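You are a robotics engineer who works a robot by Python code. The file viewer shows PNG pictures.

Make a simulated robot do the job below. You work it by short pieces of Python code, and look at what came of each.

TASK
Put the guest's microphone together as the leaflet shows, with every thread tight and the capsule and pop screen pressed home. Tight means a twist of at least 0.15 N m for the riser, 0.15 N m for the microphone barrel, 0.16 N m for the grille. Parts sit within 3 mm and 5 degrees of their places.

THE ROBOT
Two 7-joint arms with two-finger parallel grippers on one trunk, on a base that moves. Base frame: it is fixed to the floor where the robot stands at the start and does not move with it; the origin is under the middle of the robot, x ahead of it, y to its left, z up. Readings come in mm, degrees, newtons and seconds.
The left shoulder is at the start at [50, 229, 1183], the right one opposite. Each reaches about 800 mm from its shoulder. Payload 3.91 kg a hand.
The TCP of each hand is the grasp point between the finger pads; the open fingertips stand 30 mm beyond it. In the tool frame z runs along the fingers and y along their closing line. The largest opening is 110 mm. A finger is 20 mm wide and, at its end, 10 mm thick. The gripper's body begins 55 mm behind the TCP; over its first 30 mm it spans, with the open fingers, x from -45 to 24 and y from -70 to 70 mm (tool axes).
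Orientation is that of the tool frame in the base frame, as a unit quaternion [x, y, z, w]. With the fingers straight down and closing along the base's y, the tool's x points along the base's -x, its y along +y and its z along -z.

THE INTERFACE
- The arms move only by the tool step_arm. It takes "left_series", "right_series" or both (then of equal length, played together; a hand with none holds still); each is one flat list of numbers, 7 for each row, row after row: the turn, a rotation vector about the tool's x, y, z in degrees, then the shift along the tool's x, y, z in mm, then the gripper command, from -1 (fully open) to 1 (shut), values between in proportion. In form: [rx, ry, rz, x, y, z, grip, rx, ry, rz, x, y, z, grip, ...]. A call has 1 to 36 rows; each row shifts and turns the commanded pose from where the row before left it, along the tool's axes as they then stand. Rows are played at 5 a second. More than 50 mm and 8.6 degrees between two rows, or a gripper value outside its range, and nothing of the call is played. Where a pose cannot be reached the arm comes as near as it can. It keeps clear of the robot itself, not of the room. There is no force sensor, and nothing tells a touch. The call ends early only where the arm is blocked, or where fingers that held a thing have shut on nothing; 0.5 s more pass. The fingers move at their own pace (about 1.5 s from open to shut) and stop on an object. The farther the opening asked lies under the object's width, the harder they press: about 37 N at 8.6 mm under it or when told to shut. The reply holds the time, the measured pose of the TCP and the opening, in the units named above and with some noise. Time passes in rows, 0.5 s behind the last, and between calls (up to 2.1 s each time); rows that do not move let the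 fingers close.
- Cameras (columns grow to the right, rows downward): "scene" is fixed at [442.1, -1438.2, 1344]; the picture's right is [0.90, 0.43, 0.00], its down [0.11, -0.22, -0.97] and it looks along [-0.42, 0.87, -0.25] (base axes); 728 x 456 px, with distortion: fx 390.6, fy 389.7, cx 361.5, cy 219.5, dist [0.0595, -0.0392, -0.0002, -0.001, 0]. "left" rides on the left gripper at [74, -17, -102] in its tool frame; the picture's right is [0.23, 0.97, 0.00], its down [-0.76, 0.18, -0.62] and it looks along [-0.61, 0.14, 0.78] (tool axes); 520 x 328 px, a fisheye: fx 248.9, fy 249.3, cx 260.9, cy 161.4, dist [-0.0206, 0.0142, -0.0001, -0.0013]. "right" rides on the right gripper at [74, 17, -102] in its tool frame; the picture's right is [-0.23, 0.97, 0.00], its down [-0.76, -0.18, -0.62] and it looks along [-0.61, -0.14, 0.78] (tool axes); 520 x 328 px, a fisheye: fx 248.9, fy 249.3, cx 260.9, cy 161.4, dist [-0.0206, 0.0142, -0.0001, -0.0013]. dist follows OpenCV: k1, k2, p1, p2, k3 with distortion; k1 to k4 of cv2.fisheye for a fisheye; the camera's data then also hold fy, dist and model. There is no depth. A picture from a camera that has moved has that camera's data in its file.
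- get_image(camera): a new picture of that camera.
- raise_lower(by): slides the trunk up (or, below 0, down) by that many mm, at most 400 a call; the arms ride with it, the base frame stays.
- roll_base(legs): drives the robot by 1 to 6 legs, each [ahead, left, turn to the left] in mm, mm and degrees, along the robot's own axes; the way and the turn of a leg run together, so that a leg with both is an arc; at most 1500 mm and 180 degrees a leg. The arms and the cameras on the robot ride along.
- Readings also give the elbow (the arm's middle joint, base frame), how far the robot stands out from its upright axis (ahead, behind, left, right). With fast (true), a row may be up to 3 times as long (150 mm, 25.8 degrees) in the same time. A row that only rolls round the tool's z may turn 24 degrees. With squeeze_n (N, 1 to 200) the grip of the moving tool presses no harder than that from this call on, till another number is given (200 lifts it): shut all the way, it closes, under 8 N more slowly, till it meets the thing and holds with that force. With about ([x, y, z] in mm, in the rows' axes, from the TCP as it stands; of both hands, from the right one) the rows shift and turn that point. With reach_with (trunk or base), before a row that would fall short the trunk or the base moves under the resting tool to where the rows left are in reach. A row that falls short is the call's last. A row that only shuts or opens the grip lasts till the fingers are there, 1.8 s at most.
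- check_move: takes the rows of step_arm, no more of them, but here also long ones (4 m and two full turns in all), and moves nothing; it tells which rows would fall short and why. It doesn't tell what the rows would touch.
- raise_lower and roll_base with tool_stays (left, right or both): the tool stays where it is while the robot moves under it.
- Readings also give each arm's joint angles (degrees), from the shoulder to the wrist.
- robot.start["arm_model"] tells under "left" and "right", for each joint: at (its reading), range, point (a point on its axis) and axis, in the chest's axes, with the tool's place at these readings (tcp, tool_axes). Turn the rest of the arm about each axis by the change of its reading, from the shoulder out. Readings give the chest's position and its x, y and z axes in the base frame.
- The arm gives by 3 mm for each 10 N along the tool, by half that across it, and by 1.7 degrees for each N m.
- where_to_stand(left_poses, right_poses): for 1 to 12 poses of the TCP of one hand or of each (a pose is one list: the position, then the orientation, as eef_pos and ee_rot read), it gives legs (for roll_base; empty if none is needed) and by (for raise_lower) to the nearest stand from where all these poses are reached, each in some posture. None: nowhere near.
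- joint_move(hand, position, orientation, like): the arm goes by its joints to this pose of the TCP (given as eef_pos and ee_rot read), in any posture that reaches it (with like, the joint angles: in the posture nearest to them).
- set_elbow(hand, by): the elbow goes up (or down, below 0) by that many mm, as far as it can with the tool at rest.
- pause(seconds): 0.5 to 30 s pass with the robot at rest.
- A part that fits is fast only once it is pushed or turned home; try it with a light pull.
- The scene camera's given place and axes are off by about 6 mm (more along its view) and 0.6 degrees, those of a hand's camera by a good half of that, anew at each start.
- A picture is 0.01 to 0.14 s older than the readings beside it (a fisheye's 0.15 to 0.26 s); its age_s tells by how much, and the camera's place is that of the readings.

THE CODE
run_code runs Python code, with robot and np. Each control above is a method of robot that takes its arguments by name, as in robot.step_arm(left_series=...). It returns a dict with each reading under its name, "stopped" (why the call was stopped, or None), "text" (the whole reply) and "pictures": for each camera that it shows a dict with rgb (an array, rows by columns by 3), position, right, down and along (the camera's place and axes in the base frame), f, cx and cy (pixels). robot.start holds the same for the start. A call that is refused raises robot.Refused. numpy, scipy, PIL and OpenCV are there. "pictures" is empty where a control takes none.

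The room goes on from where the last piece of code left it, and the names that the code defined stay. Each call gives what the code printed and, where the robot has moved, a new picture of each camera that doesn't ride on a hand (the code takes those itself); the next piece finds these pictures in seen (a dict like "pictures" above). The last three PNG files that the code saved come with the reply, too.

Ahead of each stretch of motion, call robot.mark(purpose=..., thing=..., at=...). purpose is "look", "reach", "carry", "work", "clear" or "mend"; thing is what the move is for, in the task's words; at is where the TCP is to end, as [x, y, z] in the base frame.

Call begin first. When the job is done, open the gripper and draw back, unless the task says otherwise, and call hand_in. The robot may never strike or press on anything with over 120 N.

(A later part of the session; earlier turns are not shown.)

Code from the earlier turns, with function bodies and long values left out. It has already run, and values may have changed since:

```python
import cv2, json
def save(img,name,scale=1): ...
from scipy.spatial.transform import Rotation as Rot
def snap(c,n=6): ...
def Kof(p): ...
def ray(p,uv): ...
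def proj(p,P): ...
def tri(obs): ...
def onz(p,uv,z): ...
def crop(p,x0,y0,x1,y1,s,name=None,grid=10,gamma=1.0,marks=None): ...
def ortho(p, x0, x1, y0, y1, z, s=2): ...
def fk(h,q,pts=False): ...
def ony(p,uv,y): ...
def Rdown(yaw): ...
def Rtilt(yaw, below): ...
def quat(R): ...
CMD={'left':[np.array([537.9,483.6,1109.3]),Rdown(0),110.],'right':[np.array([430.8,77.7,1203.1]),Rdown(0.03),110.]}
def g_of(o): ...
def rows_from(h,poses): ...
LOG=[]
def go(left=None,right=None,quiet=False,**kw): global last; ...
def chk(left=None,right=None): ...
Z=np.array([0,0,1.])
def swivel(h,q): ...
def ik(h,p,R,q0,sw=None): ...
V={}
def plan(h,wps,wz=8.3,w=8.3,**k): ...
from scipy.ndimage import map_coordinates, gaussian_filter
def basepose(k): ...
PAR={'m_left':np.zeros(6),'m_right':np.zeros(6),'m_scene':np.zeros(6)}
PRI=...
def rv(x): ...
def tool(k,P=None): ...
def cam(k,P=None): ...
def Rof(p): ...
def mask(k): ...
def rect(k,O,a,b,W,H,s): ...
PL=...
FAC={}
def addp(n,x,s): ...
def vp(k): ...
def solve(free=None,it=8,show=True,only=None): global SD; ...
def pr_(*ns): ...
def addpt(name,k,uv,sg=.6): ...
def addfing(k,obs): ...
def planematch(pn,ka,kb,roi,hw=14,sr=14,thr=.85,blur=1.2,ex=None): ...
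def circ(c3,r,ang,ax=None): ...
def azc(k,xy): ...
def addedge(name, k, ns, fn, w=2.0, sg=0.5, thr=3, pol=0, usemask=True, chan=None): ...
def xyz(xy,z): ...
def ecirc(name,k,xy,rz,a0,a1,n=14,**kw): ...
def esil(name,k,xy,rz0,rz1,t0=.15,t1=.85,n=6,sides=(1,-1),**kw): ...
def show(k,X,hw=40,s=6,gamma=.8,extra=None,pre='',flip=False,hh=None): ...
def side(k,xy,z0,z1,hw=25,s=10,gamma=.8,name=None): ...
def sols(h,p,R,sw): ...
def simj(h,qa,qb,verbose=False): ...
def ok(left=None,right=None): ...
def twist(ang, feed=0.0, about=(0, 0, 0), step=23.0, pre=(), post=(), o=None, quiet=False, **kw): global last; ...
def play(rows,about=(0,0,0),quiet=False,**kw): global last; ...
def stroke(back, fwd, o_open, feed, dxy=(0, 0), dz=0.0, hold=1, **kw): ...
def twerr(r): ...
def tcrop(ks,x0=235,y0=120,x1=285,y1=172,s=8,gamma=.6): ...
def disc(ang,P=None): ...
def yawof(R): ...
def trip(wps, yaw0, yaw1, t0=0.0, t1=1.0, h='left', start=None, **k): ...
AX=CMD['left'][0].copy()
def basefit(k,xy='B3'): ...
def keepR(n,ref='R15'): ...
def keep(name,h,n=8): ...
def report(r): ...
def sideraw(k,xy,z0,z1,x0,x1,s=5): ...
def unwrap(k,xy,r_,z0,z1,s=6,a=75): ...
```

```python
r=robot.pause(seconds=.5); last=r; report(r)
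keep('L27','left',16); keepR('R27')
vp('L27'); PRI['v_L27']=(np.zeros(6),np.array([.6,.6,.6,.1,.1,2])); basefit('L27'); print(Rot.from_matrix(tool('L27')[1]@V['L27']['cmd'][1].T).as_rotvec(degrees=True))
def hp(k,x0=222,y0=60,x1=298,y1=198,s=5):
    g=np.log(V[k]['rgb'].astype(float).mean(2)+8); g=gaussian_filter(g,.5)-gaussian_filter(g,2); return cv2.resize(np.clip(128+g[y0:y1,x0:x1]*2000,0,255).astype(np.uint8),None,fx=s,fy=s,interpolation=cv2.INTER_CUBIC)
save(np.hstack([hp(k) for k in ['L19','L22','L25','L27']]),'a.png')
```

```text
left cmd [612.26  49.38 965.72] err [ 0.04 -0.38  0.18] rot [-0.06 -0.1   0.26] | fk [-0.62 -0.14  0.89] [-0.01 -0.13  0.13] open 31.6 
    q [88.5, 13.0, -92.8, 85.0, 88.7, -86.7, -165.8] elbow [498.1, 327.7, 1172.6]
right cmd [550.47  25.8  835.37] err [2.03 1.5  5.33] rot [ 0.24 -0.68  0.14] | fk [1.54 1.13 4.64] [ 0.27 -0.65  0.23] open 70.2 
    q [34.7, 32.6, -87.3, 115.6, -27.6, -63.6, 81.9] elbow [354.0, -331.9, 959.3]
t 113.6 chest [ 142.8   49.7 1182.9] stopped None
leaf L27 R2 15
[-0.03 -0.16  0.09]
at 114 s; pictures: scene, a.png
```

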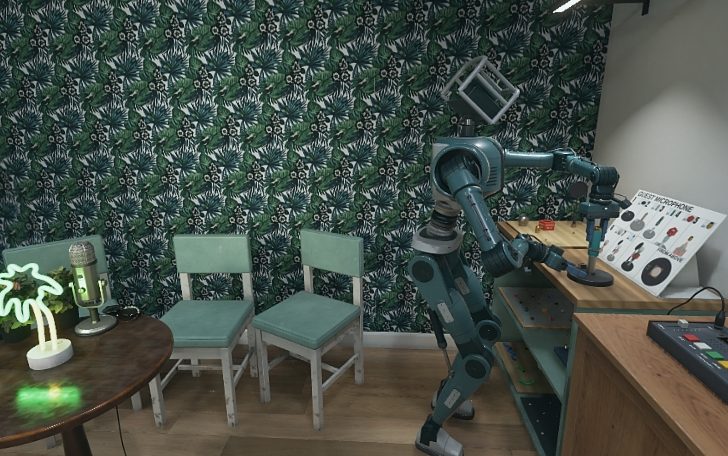

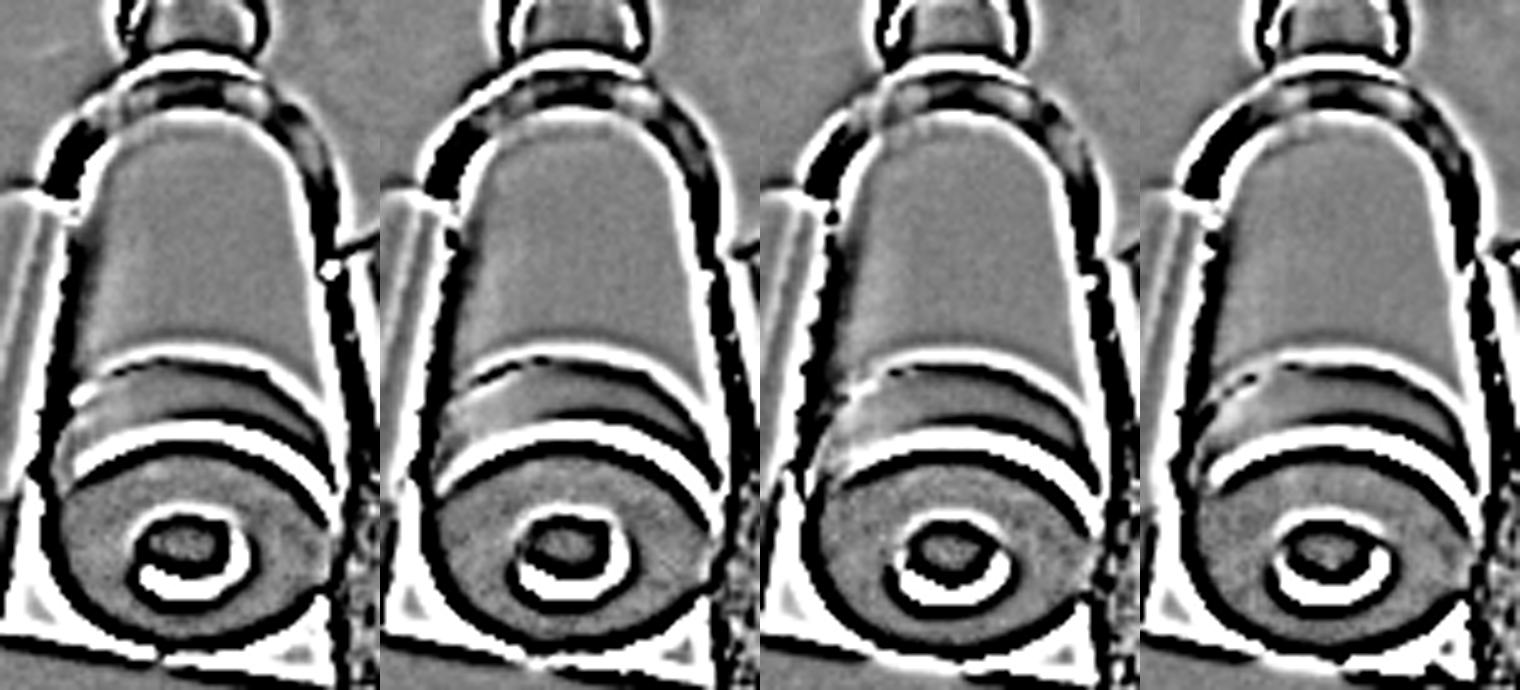

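```python
def yawpic(k):
    keep(k,'left'); vp(k); PRI['v_'+k]=(np.zeros(6),np.array([.6,.6,.6,.1,.1,2])); basefit(k); print('by picture',Rot.from_matrix(tool(k)[1]@V[k]['cmd'][1].T).as_rotvec(degrees=True))
r=play([[0,0,0,0,0,0,1]]+[[0,0,.6,0,0,0,1]]*5+[[0,0,0,0,0,0,1]]*2,squeeze_n=32); yawpic('L28'); keepR('R28')
```

```text
left cmd [612.26  49.38 965.72] err [ 0.14 -0.38  0.18] rot [-0.16 -0.04  0.9 ] | fk [-0.01  0.46  0.79] [-0.1  -0.05  1.03] open 31.5 
    q [88.4, 13.1, -92.7, 84.9, 88.7, -86.7, -168.1] elbow [497.4, 331.4, 1173.2]
right cmd [550.47  25.8  835.37] err [2.03 1.5  5.33] rot [ 0.24 -0.68  0.14] | fk [1.54 1.13 4.74] [ 0.27 -0.65  0.23] open 70.2 
    q [34.7, 32.6, -87.3, 115.6, -27.6, -63.6, 81.9] elbow [354.0, -331.9, 959.3]
t 115.3 chest [ 142.7   49.7 1183. ] stopped None
["left joints allow a turn about the tool's z of: [0.0, -340.0]"]
leaf L28 R2 16
by picture [-0.11 -0.1   0.85]
at 115 s; pictures: scene
```

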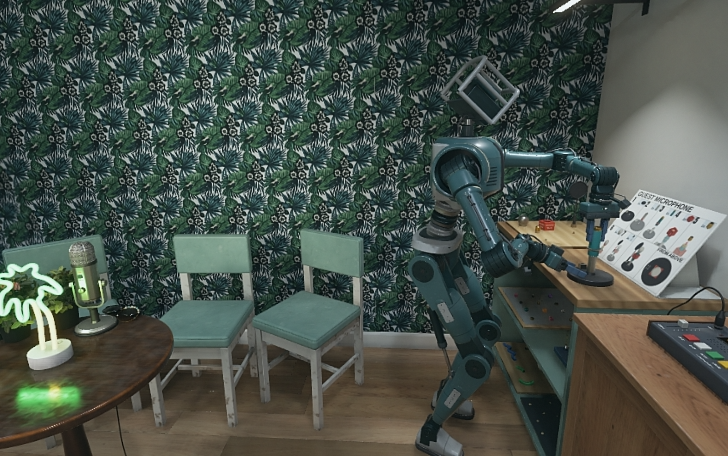

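```python
def sq(P,i,t,z=None):
    x,y,zz,yaw,a,b=P; R=rv([0,0,yaw]); C=np.array([[a,b,0],[-a,b,0],[-a,-b,0],[a,-b,0]])@R.T+[x,y,zz if z is None else z]
    return C[i]+(C[(i+1)%4]-C[i])*np.array(t)[:,None]
cs=onz(cam('L1'),[(344,15),(375,10),(381.3,40.5),(352,47.5)],851); print(cs)
d=cs[3]-cs[0]; addp('FL',np.r_[cs.mean(0),np.degrees(np.arctan2(d[1],d[0])),25,25],[5,5,3,10,2,2]); addp('FLr',[17],3)
def esq(n,k,t=np.linspace(.15,.85,6),sides=range(4),**kw):
    for i in sides: addedge(f'{n}{i}',k,[n],lambda i=i:sq(PAR[n],i,t),**kw)
addp('SK',[591,99.6,833,24,11,8.5],[3,3,1,10,2,2]); 
for w in (2.5,1.2):
    for k in ['L0','L1','R0','R1']:
        esq('FL',k,w=w); addedge('FLh',k,['FL','FLr'],lambda:circ(PAR['FL'][:3],PAR['FLr'][0],np.arange(0,350,25)),w=w)
    for k in ['L13']: esq('SK',k,w=w)
    solve(['FL','FLr','SK'],show=False,it=3)
pr_('FL','FLr','SK'); d=PAR['SK'][:2]-PAR['B3']; print(np.degrees(np.arctan2(d[1],d[0])),np.linalg.norm(d))
print(tri([(cam(k),np.array(uv)) for k,uv in dict(L0=(391,64),R0=(506,51.5),S0=(523.2,220)).items()]))
save(np.hstack([show('L1',PAR['FL'][:3],30,8),show('L0',PAR['FL'][:3],30,8),show('L13',PAR['SK'][:3],30,8,gamma=.6)]),'a.png')
save(np.hstack([show(k,PAR['SK'][:3]-8*Z,20,8,gamma=.5,flip=True,pre=None) for k in ['R4','R13','R15','R22','R28']]),'b.png')
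```

```text
[[459.84 588.65 851.  ]
 [433.86 632.16 851.  ]
 [475.27 659.7  851.  ]
 [503.57 617.26 851.  ]]
FL [469.04 623.66 851.75  33.31  25.2   25.82] +- [0.16 0.27 0.39 0.61 0.18 0.19]
FLr [16.25] +- [0.16]
SK [590.68  99.33 832.99  23.56  10.13   8.15] +- [0.22 0.18 1.   0.89 0.11 0.11]
113.82469119454406 53.877562219414585
(array([362.34, 648.47, 843.71]), array([ 0.24,  0.32, -1.01, -0.18, -0.36, -0.89]))
at 115 s; pictures: a.png, b.png
```

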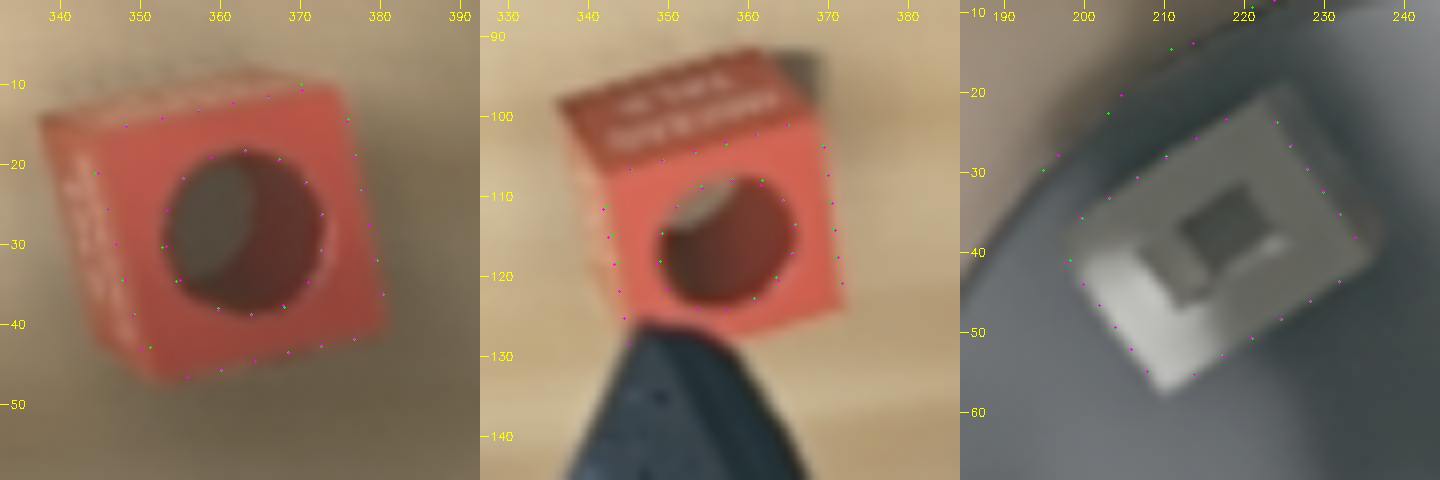

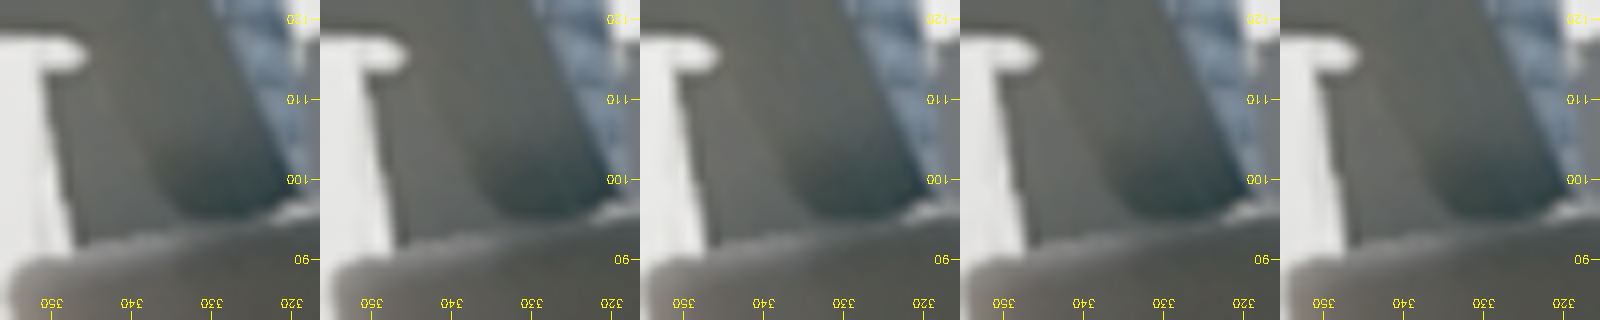

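```python
p0,Rl,_=CMD['left']; y0=yawof(Rl)-360; print(y0)
xf=np.array([468.3,622.7,0])
t1=trip([(AX+1035*Z,60,28),(AX+1035*Z+[-15,60,0],70),(xf+925*Z,80),(xf+850.5*Z,80,22)],y0,-57,0,.92,start=[p0,Rl,46])
t2=trip([(xf+885*Z,0,20),(xf+940*Z+[10,-30,0],0),(AX+1060*Z+[-15,60,0],0),(AX+1052*Z,0,30),(AX+1032*Z,0,12)],-57,-66.2,0.2,.9,start=t1[-1])
print(len(t1),len(t2),ok(t1),ok(t1[1::2]+[t1[-1]]+t2))
for p in (xf+850*Z,(433,542,850),(362,648,850)):
    print(p)
    for sw in (60,70,80,90,100): print('  ',sw,sols('left',p,Rdown(-57),sw))
```

```text
-241.00000000000003
24 22 True True
[468.3 622.7 850. ]
   60 [(array([-11.,  56.,  22.,  89.,  56., -97., -70.]), array([ 181.,  539., 1015.]))]
   70 [(array([-15.,  62.,  19.,  89.,  63., -91., -67.]), array([ 175.,  555., 1045.]))]
   80 [(array([-20.,  69.,  16.,  89.,  70., -84., -64.]), array([ 175.,  569., 1077.]))]
   90 []
   100 []
(433, 542, 850)
   60 []
   70 []
   80 []
   90 []
   100 [(array([ 117.,  102., -140.,  110.,   77.,  -70.,  -44.]), array([ 155.,  584., 1147.]))]
(362, 648, 850)
   60 [(array([ 147.,  133., -133.,   98.,   56.,  -98.,  -80.]), array([  95.,  514., 1007.]))]
   70 [(array([ 139.,  128., -134.,   98.,   62.,  -92.,  -77.]), array([  85.,  531., 1039.]))]
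   80 [(array([ 129.,  123., -133.,   98.,   69.,  -85.,  -73.]), array([  81.,  546., 1074.]))]
   90 [(array([ 118.,  118., -130.,   98.,   75.,  -78.,  -71.]), array([  83.,  559., 1109.]))]
   100 [(array([ 105.,  113., -125.,   98.,   81.,  -70.,  -69.]), array([  92.,  569., 1145.]))]
at 115 s; pictures: scene
```

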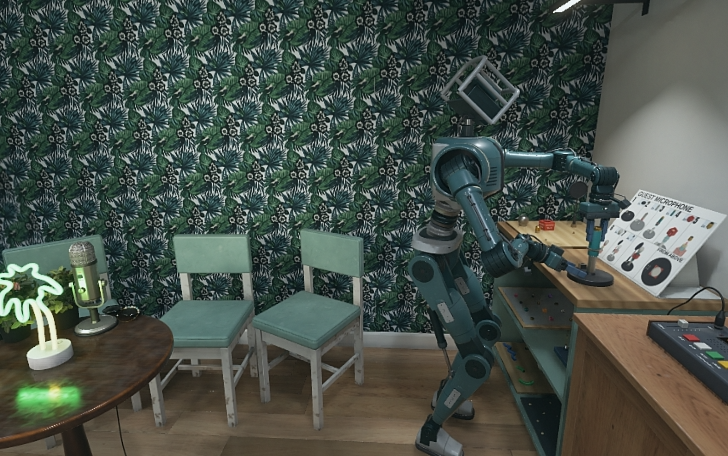

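```python
robot.mark(purpose='reach',thing='flag',at=[469,624,851])
r=go(left=[(p0,Rl,46)]+t1+t1[-1:])
keep('L29','left'); save(V['L29']['rgb'],'left.png',2.5)
vp('L29')
for w in (3,1.5):
    k='L29'; esq('FL',k,w=w); addedge('FLh',k,['FL','FLr'],lambda:circ(PAR['FL'][:3],PAR['FLr'][0],np.arange(0,350,15)),w=w); solve(['FL','FLr','v_L29'],show=False,it=3)
pr_('FL','FLr','v_L29'); T,R=tool('L29'); print(R.T@(PAR['FL'][:3]-T),yawof(R),T-CMD['left'][0])
save(show('L29',PAR['FL'][:3],90,6,hh=75),'a.png')
```

```text
left cmd [468.3 622.7 850.5] err [ 2.5 -0.2  0.3] rot [-0.21 -0.15 -0.13] | fk [3.51 0.03 0.64] [-0.16 -0.14 -0.19] open 78.8 
    q [73.9, 91.3, -100.6, 88.4, 91.4, -63.2, -60.5] elbow [205.1, 588.4, 1177.1]
right cmd [550.47  25.8  835.37] err [1.93 1.5  5.33] rot [ 0.24 -0.68  0.14] | fk [1.15 1.19 4.25] [ 0.32 -0.55  0.19] open 70.2 
    q [34.7, 32.6, -87.3, 115.7, -27.5, -63.7, 81.9] elbow [347.2, -333.2, 959.9]
t 120.9 chest [ 144.1   47.9 1182.3] stopped None
FL [469.   623.77 851.49  33.32  24.8   25.67] +- [0.15 0.21 0.3  0.27 0.1  0.14]
FLr [16.29] +- [0.1]
v_L29 [ 0.23  0.31  0.63  0.01 -0.01  0.  ] +- [0.19 0.3  0.36 0.07 0.07 0.07]
[ 1.88 -1.74  0.06] -57.148080702768866 [3.19 0.44 1.06]
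at 121 s; pictures: scene, left.png, a.png
```

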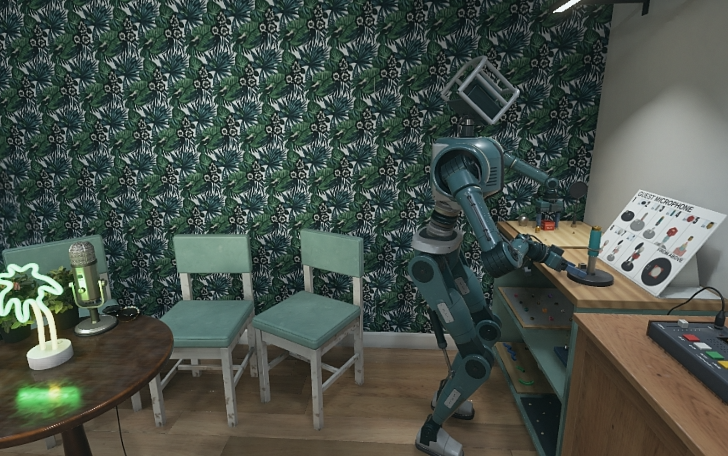

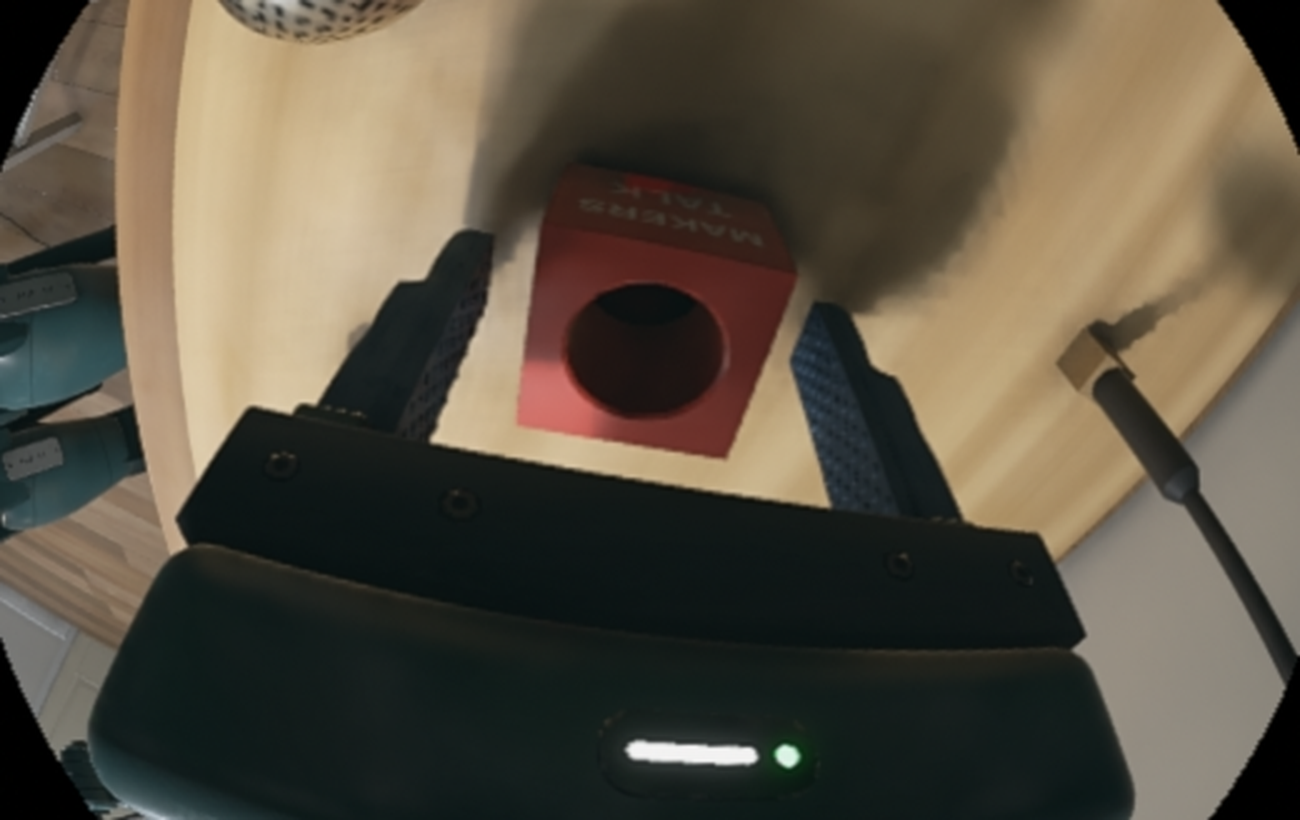

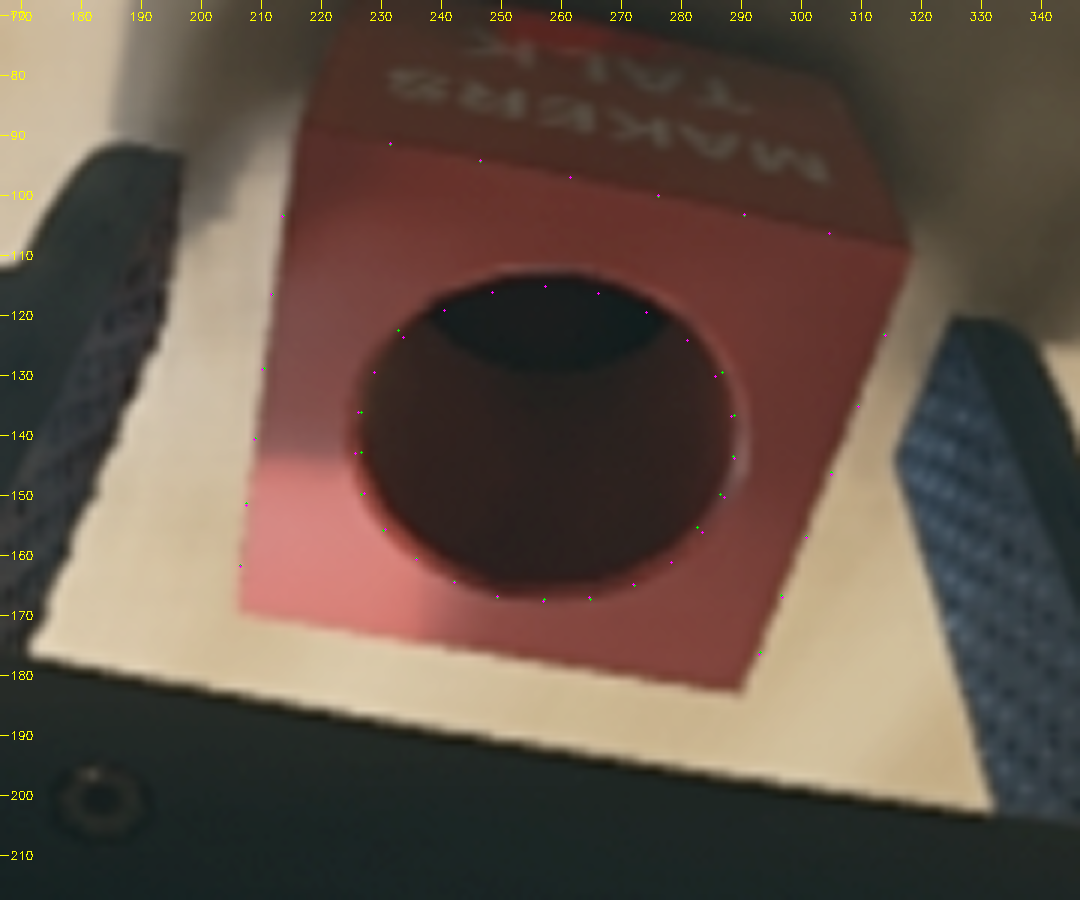

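```python
FAC['FLsq']=(['FL'],lambda:np.array([PAR['FL'][4]-PAR['FL'][5]]),.05)
for n in [k for k in FAC if k.startswith('FLh')]: FAC.pop(n)
for w in (3,1.5):
    esq('FL','L29',w=w,usemask=False); solve(['FL','v_L29'],show=False,it=3)
pr_('FL'); T,R=tool('L29'); d=R.T@(PAR['FL'][:3]-T); print(d)
p0,Rl,_=CMD['left']; p1=p0+Rl@np.array([d[0]*.8,d[1]*.8,0]); x1=p1*[1,1,0]
t2=trip([(x1+885*Z,0,20),(x1+940*Z+[10,-30,0],0),(AX+1060*Z+[-15,60,0],0),(AX+1052*Z,0,30),(AX+1031*Z,0,10)],-57,-66.2,0.2,.9,start=[p1,Rl,0])
if ok([(p1,Rl,0)]+t2):
    r=go(left=[(p1,Rl,62),(p1,Rl,0)],squeeze_n=15)
    if 47<r['left_opening']<53:
        robot.mark(purpose='carry',thing='flag',at=[612,50,952])
        r=go(left=t2+t2[-1:]*2); keep('L30','left'); save(V['L30']['rgb'],'left.png',2.5)
```

```text
FL [468.99 624.15 851.27  33.38  25.    25.01] +- [0.19 0.24 0.35 0.27 0.1  0.1 ]
[ 2.26 -1.65  0.79]
left cmd [466.21 623.5  850.5 ] err [ 1.89  1.6  -0.2 ] rot [-0.16 -0.3  -0.49] | fk [2.92 0.77 0.97] [-0.18 -0.24 -0.45] open 49.9 
    q [73.7, 91.8, -100.5, 88.6, 91.5, -63.0, -61.1] elbow [203.1, 592.8, 1174.6]
right cmd [550.47  25.8  835.37] err [1.93 1.4  5.33] rot [ 0.24 -0.68  0.14] | fk [1.15 1.19 4.25] [ 0.32 -0.55  0.19] open 70.2 
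    q [34.7, 32.6, -87.3, 115.7, -27.5, -63.7, 81.9] elbow [347.2, -333.2, 959.9]
t 122.8 chest [ 144.    47.7 1182.3] stopped None
left cmd [ 612.26   49.38 1031.  ] err [-0.76 -0.28  1.8 ] rot [ 0.    0.   -0.29] | fk [-1.22  0.2   1.69] [-0.03  0.1  -0.37] open 49.9 
    q [92.3, 12.9, -85.7, 84.7, 91.9, -95.0, 5.4] elbow [501.0, 325.8, 1196.1]
right cmd [550.47  25.8  835.37] err [1.93 1.6  5.33] rot [ 0.24 -0.68  0.14] | fk [1.72 1.04 4.46] [ 0.28 -0.64  0.16] open 70.2 
    q [34.7, 32.6, -87.2, 115.7, -27.5, -63.7, 81.8] elbow [350.2, -330.5, 959.2]
t 127.7 chest [ 144.1   47.8 1182. ] stopped None
at 128 s; pictures: scene, left.png
```

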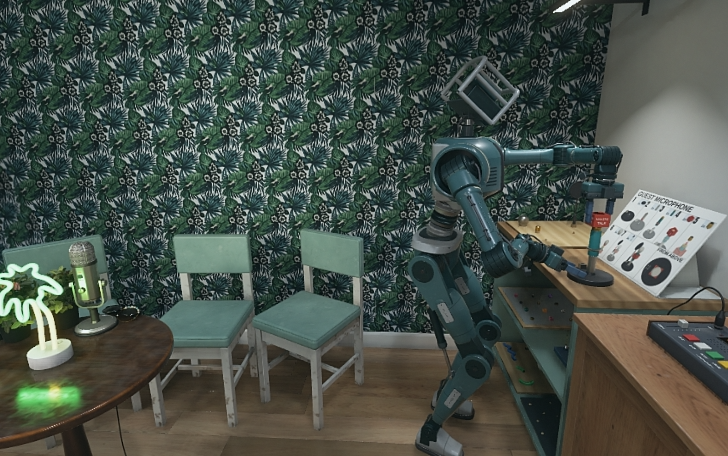

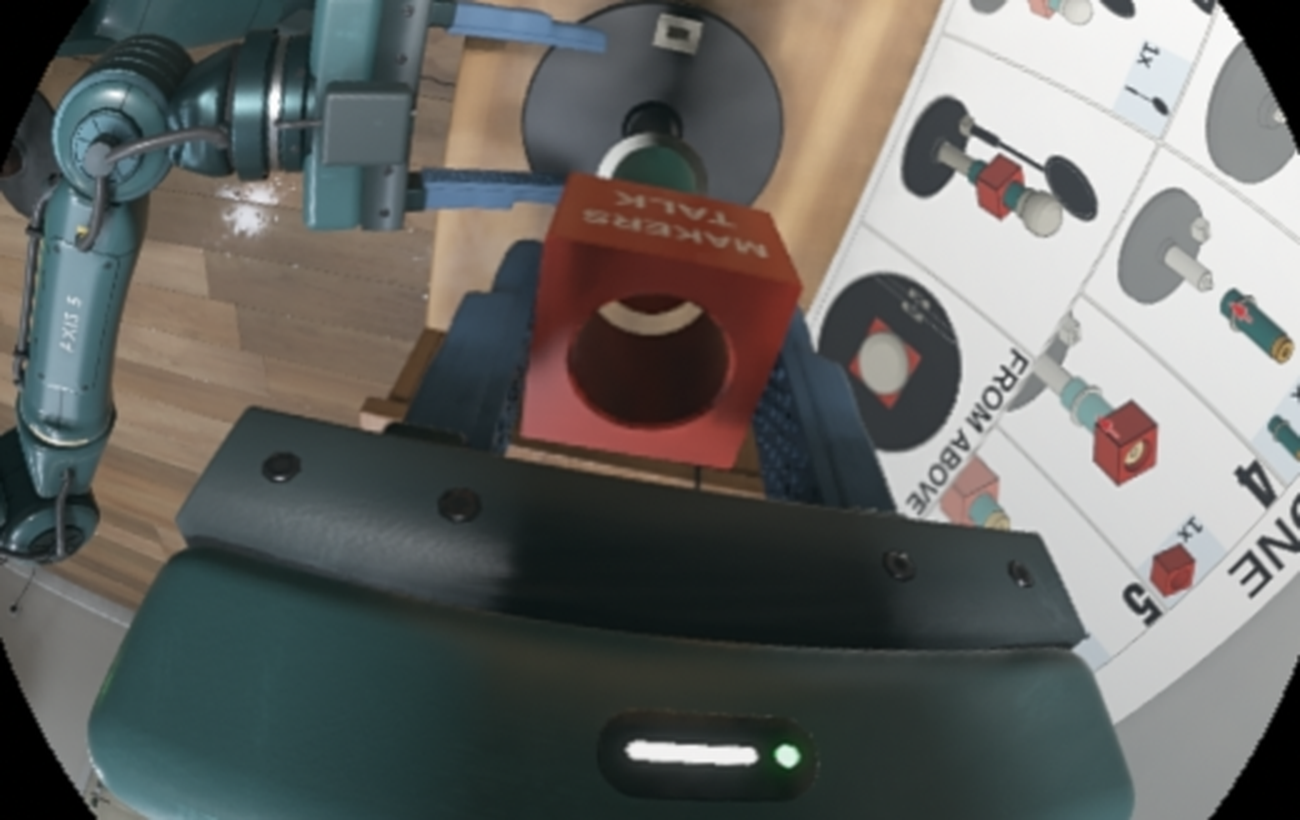

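```python
k='L30'; vp(k); PRI['v_'+k]=(np.zeros(6),np.array([.6,.6,.6,.1,.1,.3])); basefit(k)
T,R=tool(k); addp('FH',np.r_[T-Z*.3,23.7,25,25],[3,3,1,3,.1,.1]); addp('SKb',PAR['SK'],[3,3,.3,3,.2,.2]); addp('COL',[21,909],[1,2]);addp('TOP',[13.8,985.4],[.1,.5]); addp('TXY',PAR['B3'],2)
for w in (3,1.5):
    esq('FH',k,w=w,usemask=False); esq('SKb',k,w=1.5,usemask=False); ecirc('TOP',k,'TXY','TOP',140,220,w=w,usemask=False); solve(['FH','SKb','TXY','TOP'],show=False,it=3)
pr_('FH','SKb','B3','TXY','TOP','v_'+k); print(T,R.T@(PAR['FH'][:3]-T),R.T@(xyz('B3',985)-T),R[:,2]*57.3); d=PAR['SKb'][:2]-PAR['B3']; print(np.degrees(np.arctan2(d[1],d[0])),np.linalg.norm(d))
save(show(k,xyz('B3',980),75,5,hh=98,gamma=.6,extra=[circ(xyz('B3',985.2),13.8,np.arange(0,360,10)),circ(xyz('B3',909),21,np.arange(0,360,10))]),'a.png')
```

```text
leaf L30 R2 37
FH [ 611.37   50.71 1032.5    24.18   25.02   25.  ] +- [0.16 0.22 0.37 0.29 0.08 0.08]
SKb [590.64  99.31 832.99  23.88  10.13   8.18] +- [0.17 0.18 0.3  1.42 0.13 0.13]
B3 [612.44  50.04] +- None
TXY [612.26  50.04] +- [0.29 0.31]
TOP [ 13.79 985.38] +- [0.1  0.49]
v_L30 [ 0.39  0.88 -0.59  0.05 -0.02 -0.22] +- None
[ 611.63   50.32 1032.38] [ 0.47 -0.09 -0.12] [-0.62  0.66 47.38] [ -0.04   0.04 -57.3 ]
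113.8725511304055 53.88413948041246
at 128 s; pictures: a.png
```

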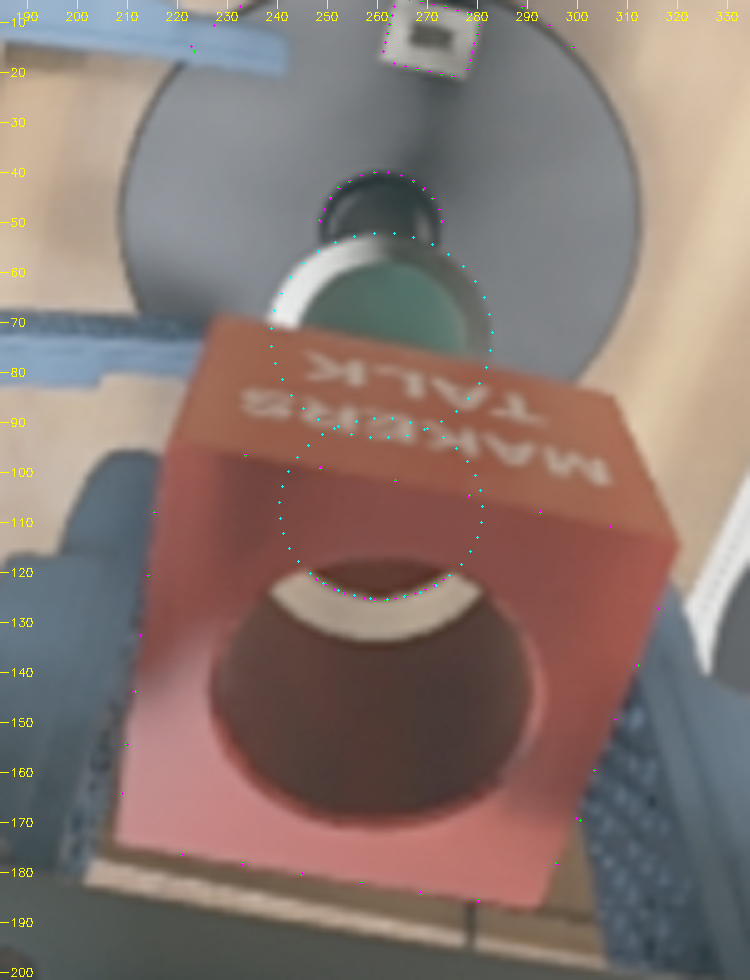

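```python
p0,Rl,_=CMD['left']; p1=p0*[1,1,0]+[.9,-.6,0]; Rl=Rdown(-66.4)
r=go(left=[(p1+z*Z,Rl,0) for z in (1027,1021,1014,1007,996,982,968,958,952,949,949)]); keep('L31','left')
k='L31'; vp(k); PRI['v_'+k]=(np.zeros(6),np.array([.6,.6,1,.1,.1,.3])); T,R=tool(k)
save(show(k,xyz('B3',960),100,4,hh=105,gamma=.6),'a.png')
keep('S31','scene'); side('S31',PAR['B3'],795,1020,60,s=4,name='b.png');
```

```text
left cmd [613.16  48.78 949.  ] err [-0.46  0.62  2.5 ] rot [-0.06 -0.1  -0.09] | fk [-1.06 -0.01  3.26] [ 0.02 -0.04 -0.14] open 49.9 
    q [85.2, 12.8, -91.0, 84.4, 85.5, -87.5, 5.2] elbow [500.4, 326.3, 1157.2]
right cmd [550.47  25.8  835.37] err [1.93 1.4  5.33] rot [ 0.24 -0.68  0.14] | fk [1.54 1.13 4.54] [ 0.27 -0.65  0.23] open 70.2 
    q [34.7, 32.6, -87.3, 115.6, -27.6, -63.6, 81.9] elbow [349.7, -329.6, 960.7]
t 130.0 chest [ 143.9   48.9 1182.8] stopped None
at 130 s; pictures: scene, a.png, b.png
```

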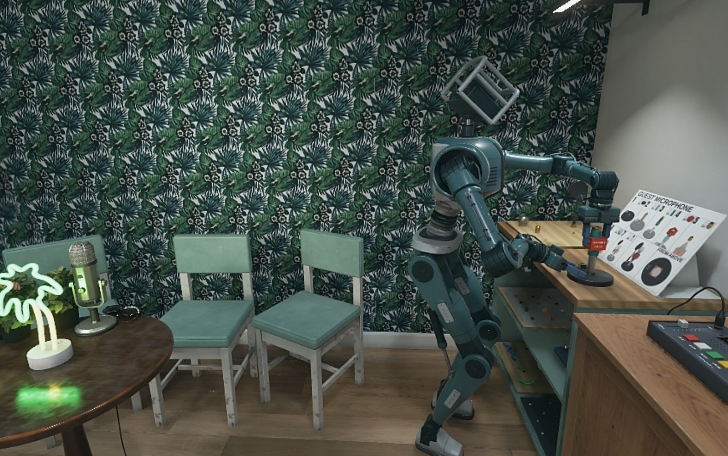

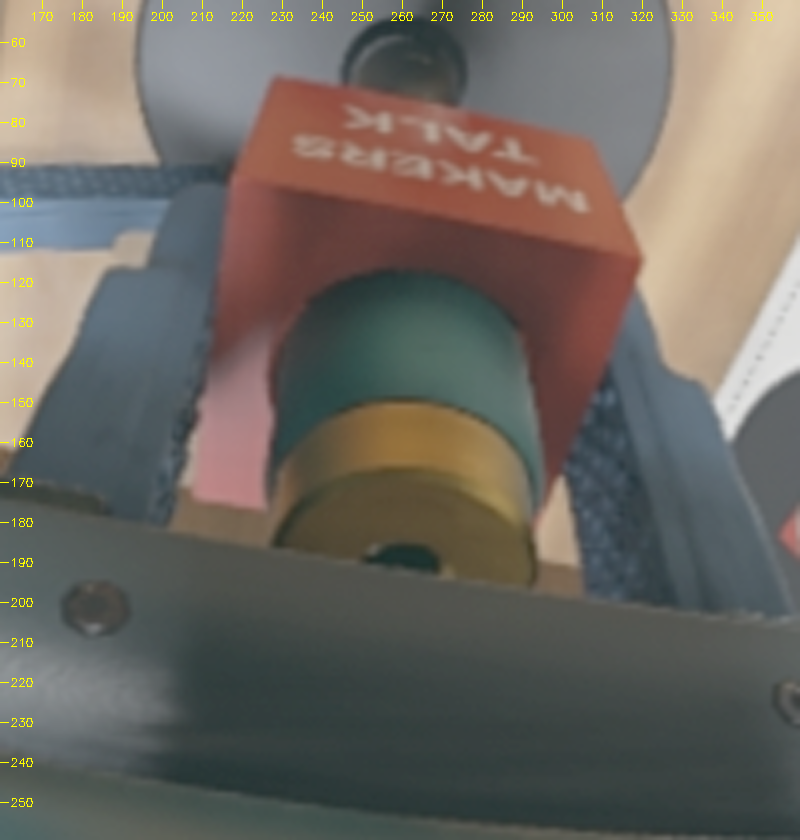

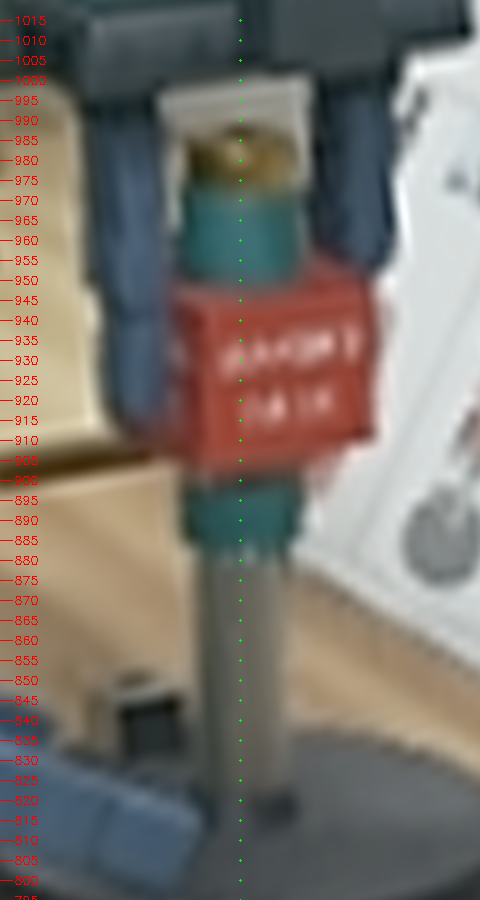

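```python
p0,Rl,_=CMD['left']; AX=p0*[1,1,0]
xc=np.r_[PAR['X_caps'][:2],0]-[1.8,.8,0]; print(PAR['X_caps'])
t1=trip([(AX+1035*Z,66,28),(AX+1035*Z+[-20,55,0],62),(xc+905*Z,46),(xc+855*Z,46,18)],-66.4,-66.4,start=[p0,Rl,66])
t2=trip([(xc+885*Z,0,14),(xc+930*Z+[10,-30,0],0),(AX+1060*Z+[-15,60,0],0),(AX+1052*Z,0,30),(AX+1036*Z,0,12)],-66.4,-66.4,start=t1[-1])
print(len(t1),len(t2))
if ok(t1) and ok(t1[1::2]+[t1[-1]]+t2):
    robot.mark(purpose='reach',thing='capsule',at=[433,542,855])
    r=go(left=[(p0,Rl,66)]+t1+t1[-1:]*2); keep('L32','left'); save(V['L32']['rgb'],'left.png',2.5)
    vp('L32'); save(show('L32',PAR['X_caps']-15*Z,35,12,gamma=.6),'a.png')
```

```text
[433.03 541.69 843.09]
21 20
left cmd [431.23 540.89 855.  ] err [1.67 3.31 0.  ] rot [-0.13 -0.19 -0.34] | fk [1.96 2.4  0.12] [-0.09 -0.19 -0.28] open 47.5 
    q [72.2, 97.9, -100.7, 110.0, 82.1, -62.4, -52.9] elbow [172.1, 587.3, 1186.4]
right cmd [550.47  25.8  835.37] err [1.93 1.5  5.33] rot [ 0.24 -0.68  0.14] | fk [1.72 1.04 4.36] [ 0.28 -0.64  0.16] open 70.2 
    q [34.7, 32.6, -87.2, 115.7, -27.5, -63.7, 81.8] elbow [350.0, -330.5, 958.5]
t 135.2 chest [ 144.1   49.8 1181.9] stopped None
at 135 s; pictures: scene, left.png, a.png
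```

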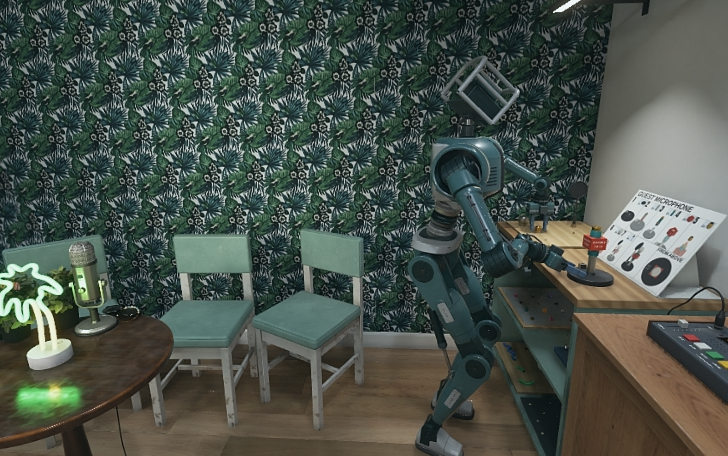

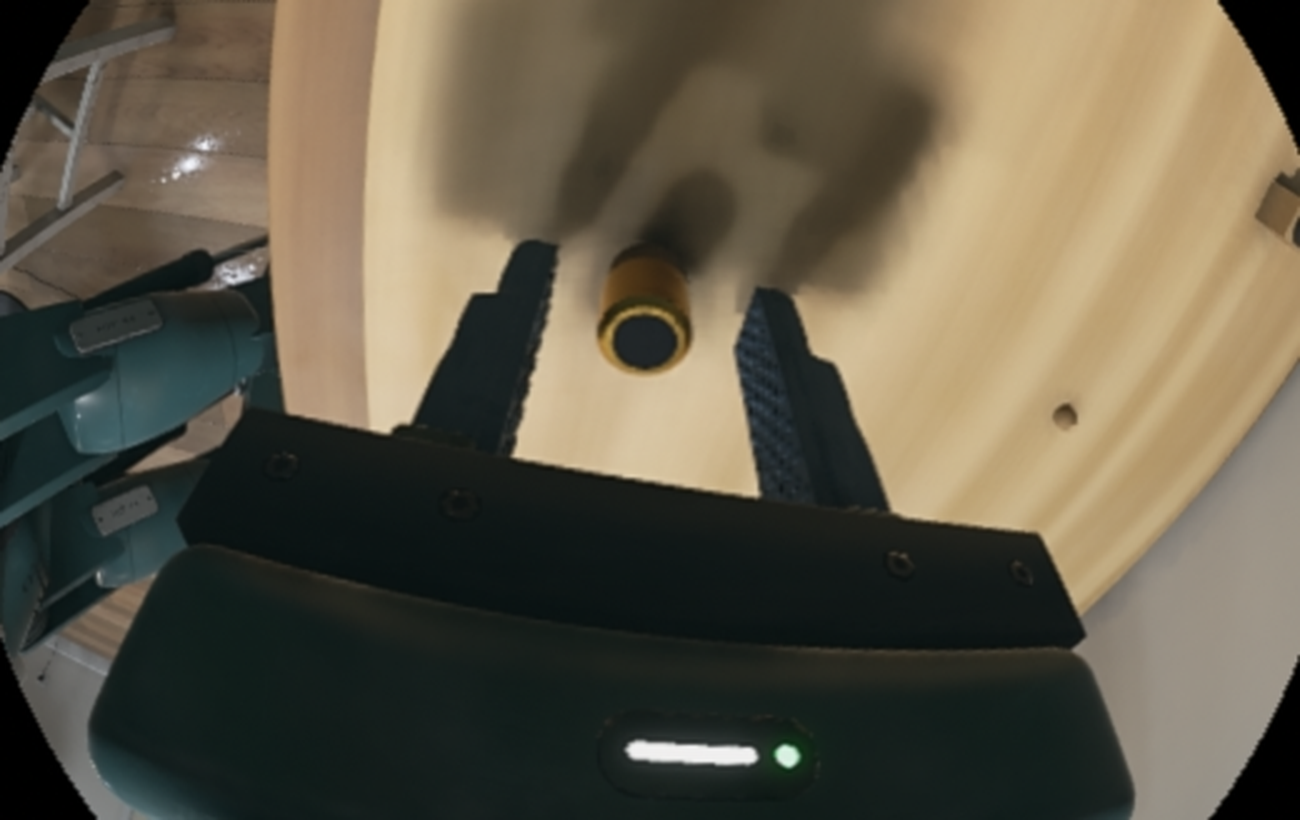

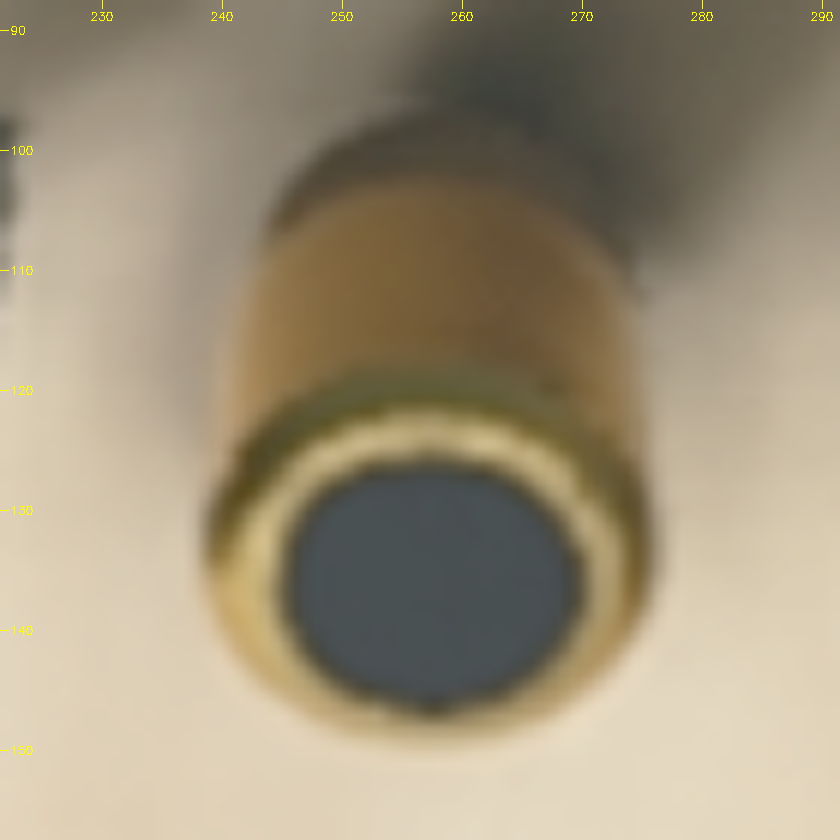

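```python
addp('CA',PAR['X_caps'][:2],5); addp('CAtop',[7.4,843],[1,3]); addp('CAsh',[11,839],[.5,.5]); addp('CAbot',[11,820],[.2,4]); addp('CAh',[11,810],[1,1])
FAC['CAx']=(['CA','CAtop','X_caps'],lambda:np.r_[PAR['CA'],PAR['CAtop'][1]]-PAR['X_caps'],.1)
addpt('caps','L32',(257.5,136.4),.4); solve(['CA','CAtop','X_caps','v_L32'],show=False,it=4)
k='L32'
for w in (3,1.5):
    ecirc('CAtop',k,'CA','CAtop',0,340,w=1.5,usemask=False); ecirc('CAbot',k,'CA','CAbot',-60,60,w=w); esil('CAs',k,'CA','CAbot','CAsh',w=1.5,t0=.3,t1=1); ecirc('CAh',k,'CA','CAh',10,70,w=w)
    solve(['CA','CAtop','X_caps','v_L32','CAsh','CAbot','CAh'],show=False,it=3)
pr_('CA','CAtop','CAsh','CAbot','CAh','v_L32'); T,R=tool(k); print(T,R.T@(xyz('CA',PAR['CAtop'][1])-T))
save(show(k,xyz('CA',830),35,12,gamma=.6),'a.png')
im,m=rect('L30',*PL['leaf'][0][:3],1400,1000,.32); im2,m=rect('R4',*PL['leaf'][0][:3],1400,1000,.32); save(np.hstack([im[100:600,1000:1400],im2[100:600,1000:1400]]),'b.png',1.5)
```

```text
CA [433.12 541.67] +- [0.39 0.41]
CAtop [  7.46 842.65] +- [0.09 0.56]
CAsh [ 10.69 838.99] +- [0.15 0.5 ]
CAbot [ 10.91 820.71] +- [0.16 0.84]
CAh [ 10.1  810.33] +- [0.27 0.77]
v_L32 [-0.04  0.11  0.03 -0.    0.01 -0.  ] +- [0.36 0.41 0.44 0.07 0.07 0.07]
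[433.03 543.92 855.34] [-2.06 -0.83 12.69]
at 135 s; pictures: a.png, b.png
```

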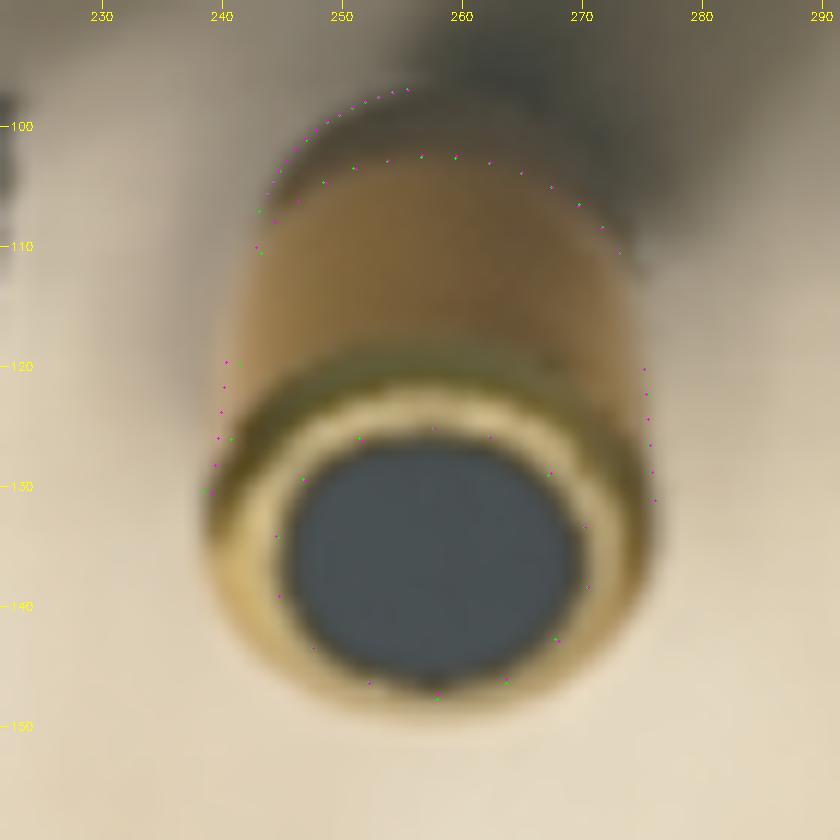

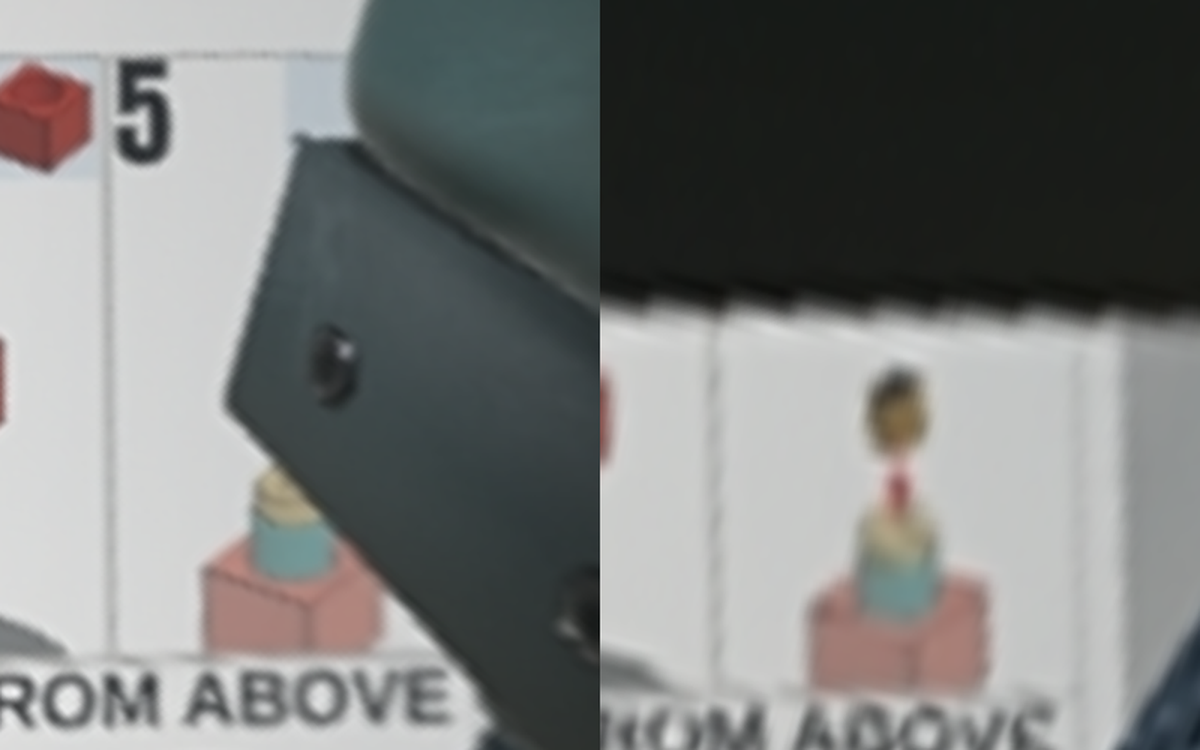

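```python
p0,Rl,_=CMD['left']; p1=p0+Rl@np.array([-2.05,-.8,0]); x1=p1*[1,1,0]
t2=trip([(x1+885*Z,0,14),(x1+930*Z+[10,-30,0],0),(AX+1062*Z+[-15,60,0],0),(AX+1054*Z,0,30),(AX+1034*Z,0,10)],-66.4,-66.4,start=[p1,Rl,0])
if ok([(p1,Rl,0)]+t2):
    r=go(left=[(p1,Rl,34),(p1,Rl,0)],squeeze_n=36)
    if 18<r['left_opening']<24:
        robot.mark(purpose='carry',thing='capsule',at=[612,50,1022])
        r=go(left=t2+t2[-1:]*2); keep('L33','left'); save(V['L33']['rgb'],'left.png',2.5)
        k='L33'; vp(k); PRI['v_'+k]=(np.zeros(6),np.array([.6,.6,.6,.1,.1,.3])); basefit(k); T,R=tool(k); print(T,R.T@(xyz('B3',985.4)-T))
        save(show(k,xyz('B3',1000),45,10,gamma=.6,extra=[circ(xyz('B3',985.2),13.8,np.arange(0,360,10)),circ(T+R@[0,0,12.7],7.46,np.arange(0,360,10)),circ(T+R@[0,0,34.6],10.9,np.arange(0,360,10))]),'a.png')
        keep('S33','scene'); side('S33',PAR['B3'],950,1050,45,s=7,name='b.png');
```

```text
left cmd [431.31 538.69 855.  ] err [1.99 2.81 1.3 ] rot [-0.13 -0.19 -0.34] | fk [3.01 1.74 0.51] [-0.05 -0.27 -0.37] open 20.2 
    q [72.2, 97.7, -100.6, 110.4, 81.8, -62.5, -52.3] elbow [173.1, 589.9, 1187.9]
right cmd [550.47  25.8  835.37] err [1.93 1.5  5.33] rot [ 0.24 -0.68  0.14] | fk [1.72 1.04 4.36] [ 0.28 -0.64  0.16] open 70.2 
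    q [34.7, 32.6, -87.2, 115.7, -27.5, -63.7, 81.8] elbow [350.0, -330.5, 958.5]
t 136.1 chest [ 144.1   49.8 1181.9] stopped None
left cmd [ 613.16   48.78 1034.  ] err [-1.96  1.42 -0.7 ] rot [-0.16 -0.03 -0.34] | fk [-0.88  0.6   0.06] [-0.2  -0.04 -0.18] open 20.2 
    q [92.6, 12.9, -85.8, 84.5, 92.1, -94.8, 5.2] elbow [502.0, 328.5, 1198.7]
right cmd [550.47  25.8  835.37] err [1.93 1.6  5.33] rot [ 0.24 -0.68  0.14] | fk [1.74 1.19 4.28] [ 0.32 -0.65  0.19] open 70.2 
    q [34.8, 32.6, -87.3, 115.7, -27.5, -63.7, 81.9] elbow [351.0, -329.3, 957.8]
t 140.8 chest [ 144.1   49.8 1181.7] stopped None
leaf L33 R2 43
[ 612.07   50.25 1034.22] [-0.21  0.21 48.83]
at 141 s; pictures: scene, left.png, a.png, b.png
```

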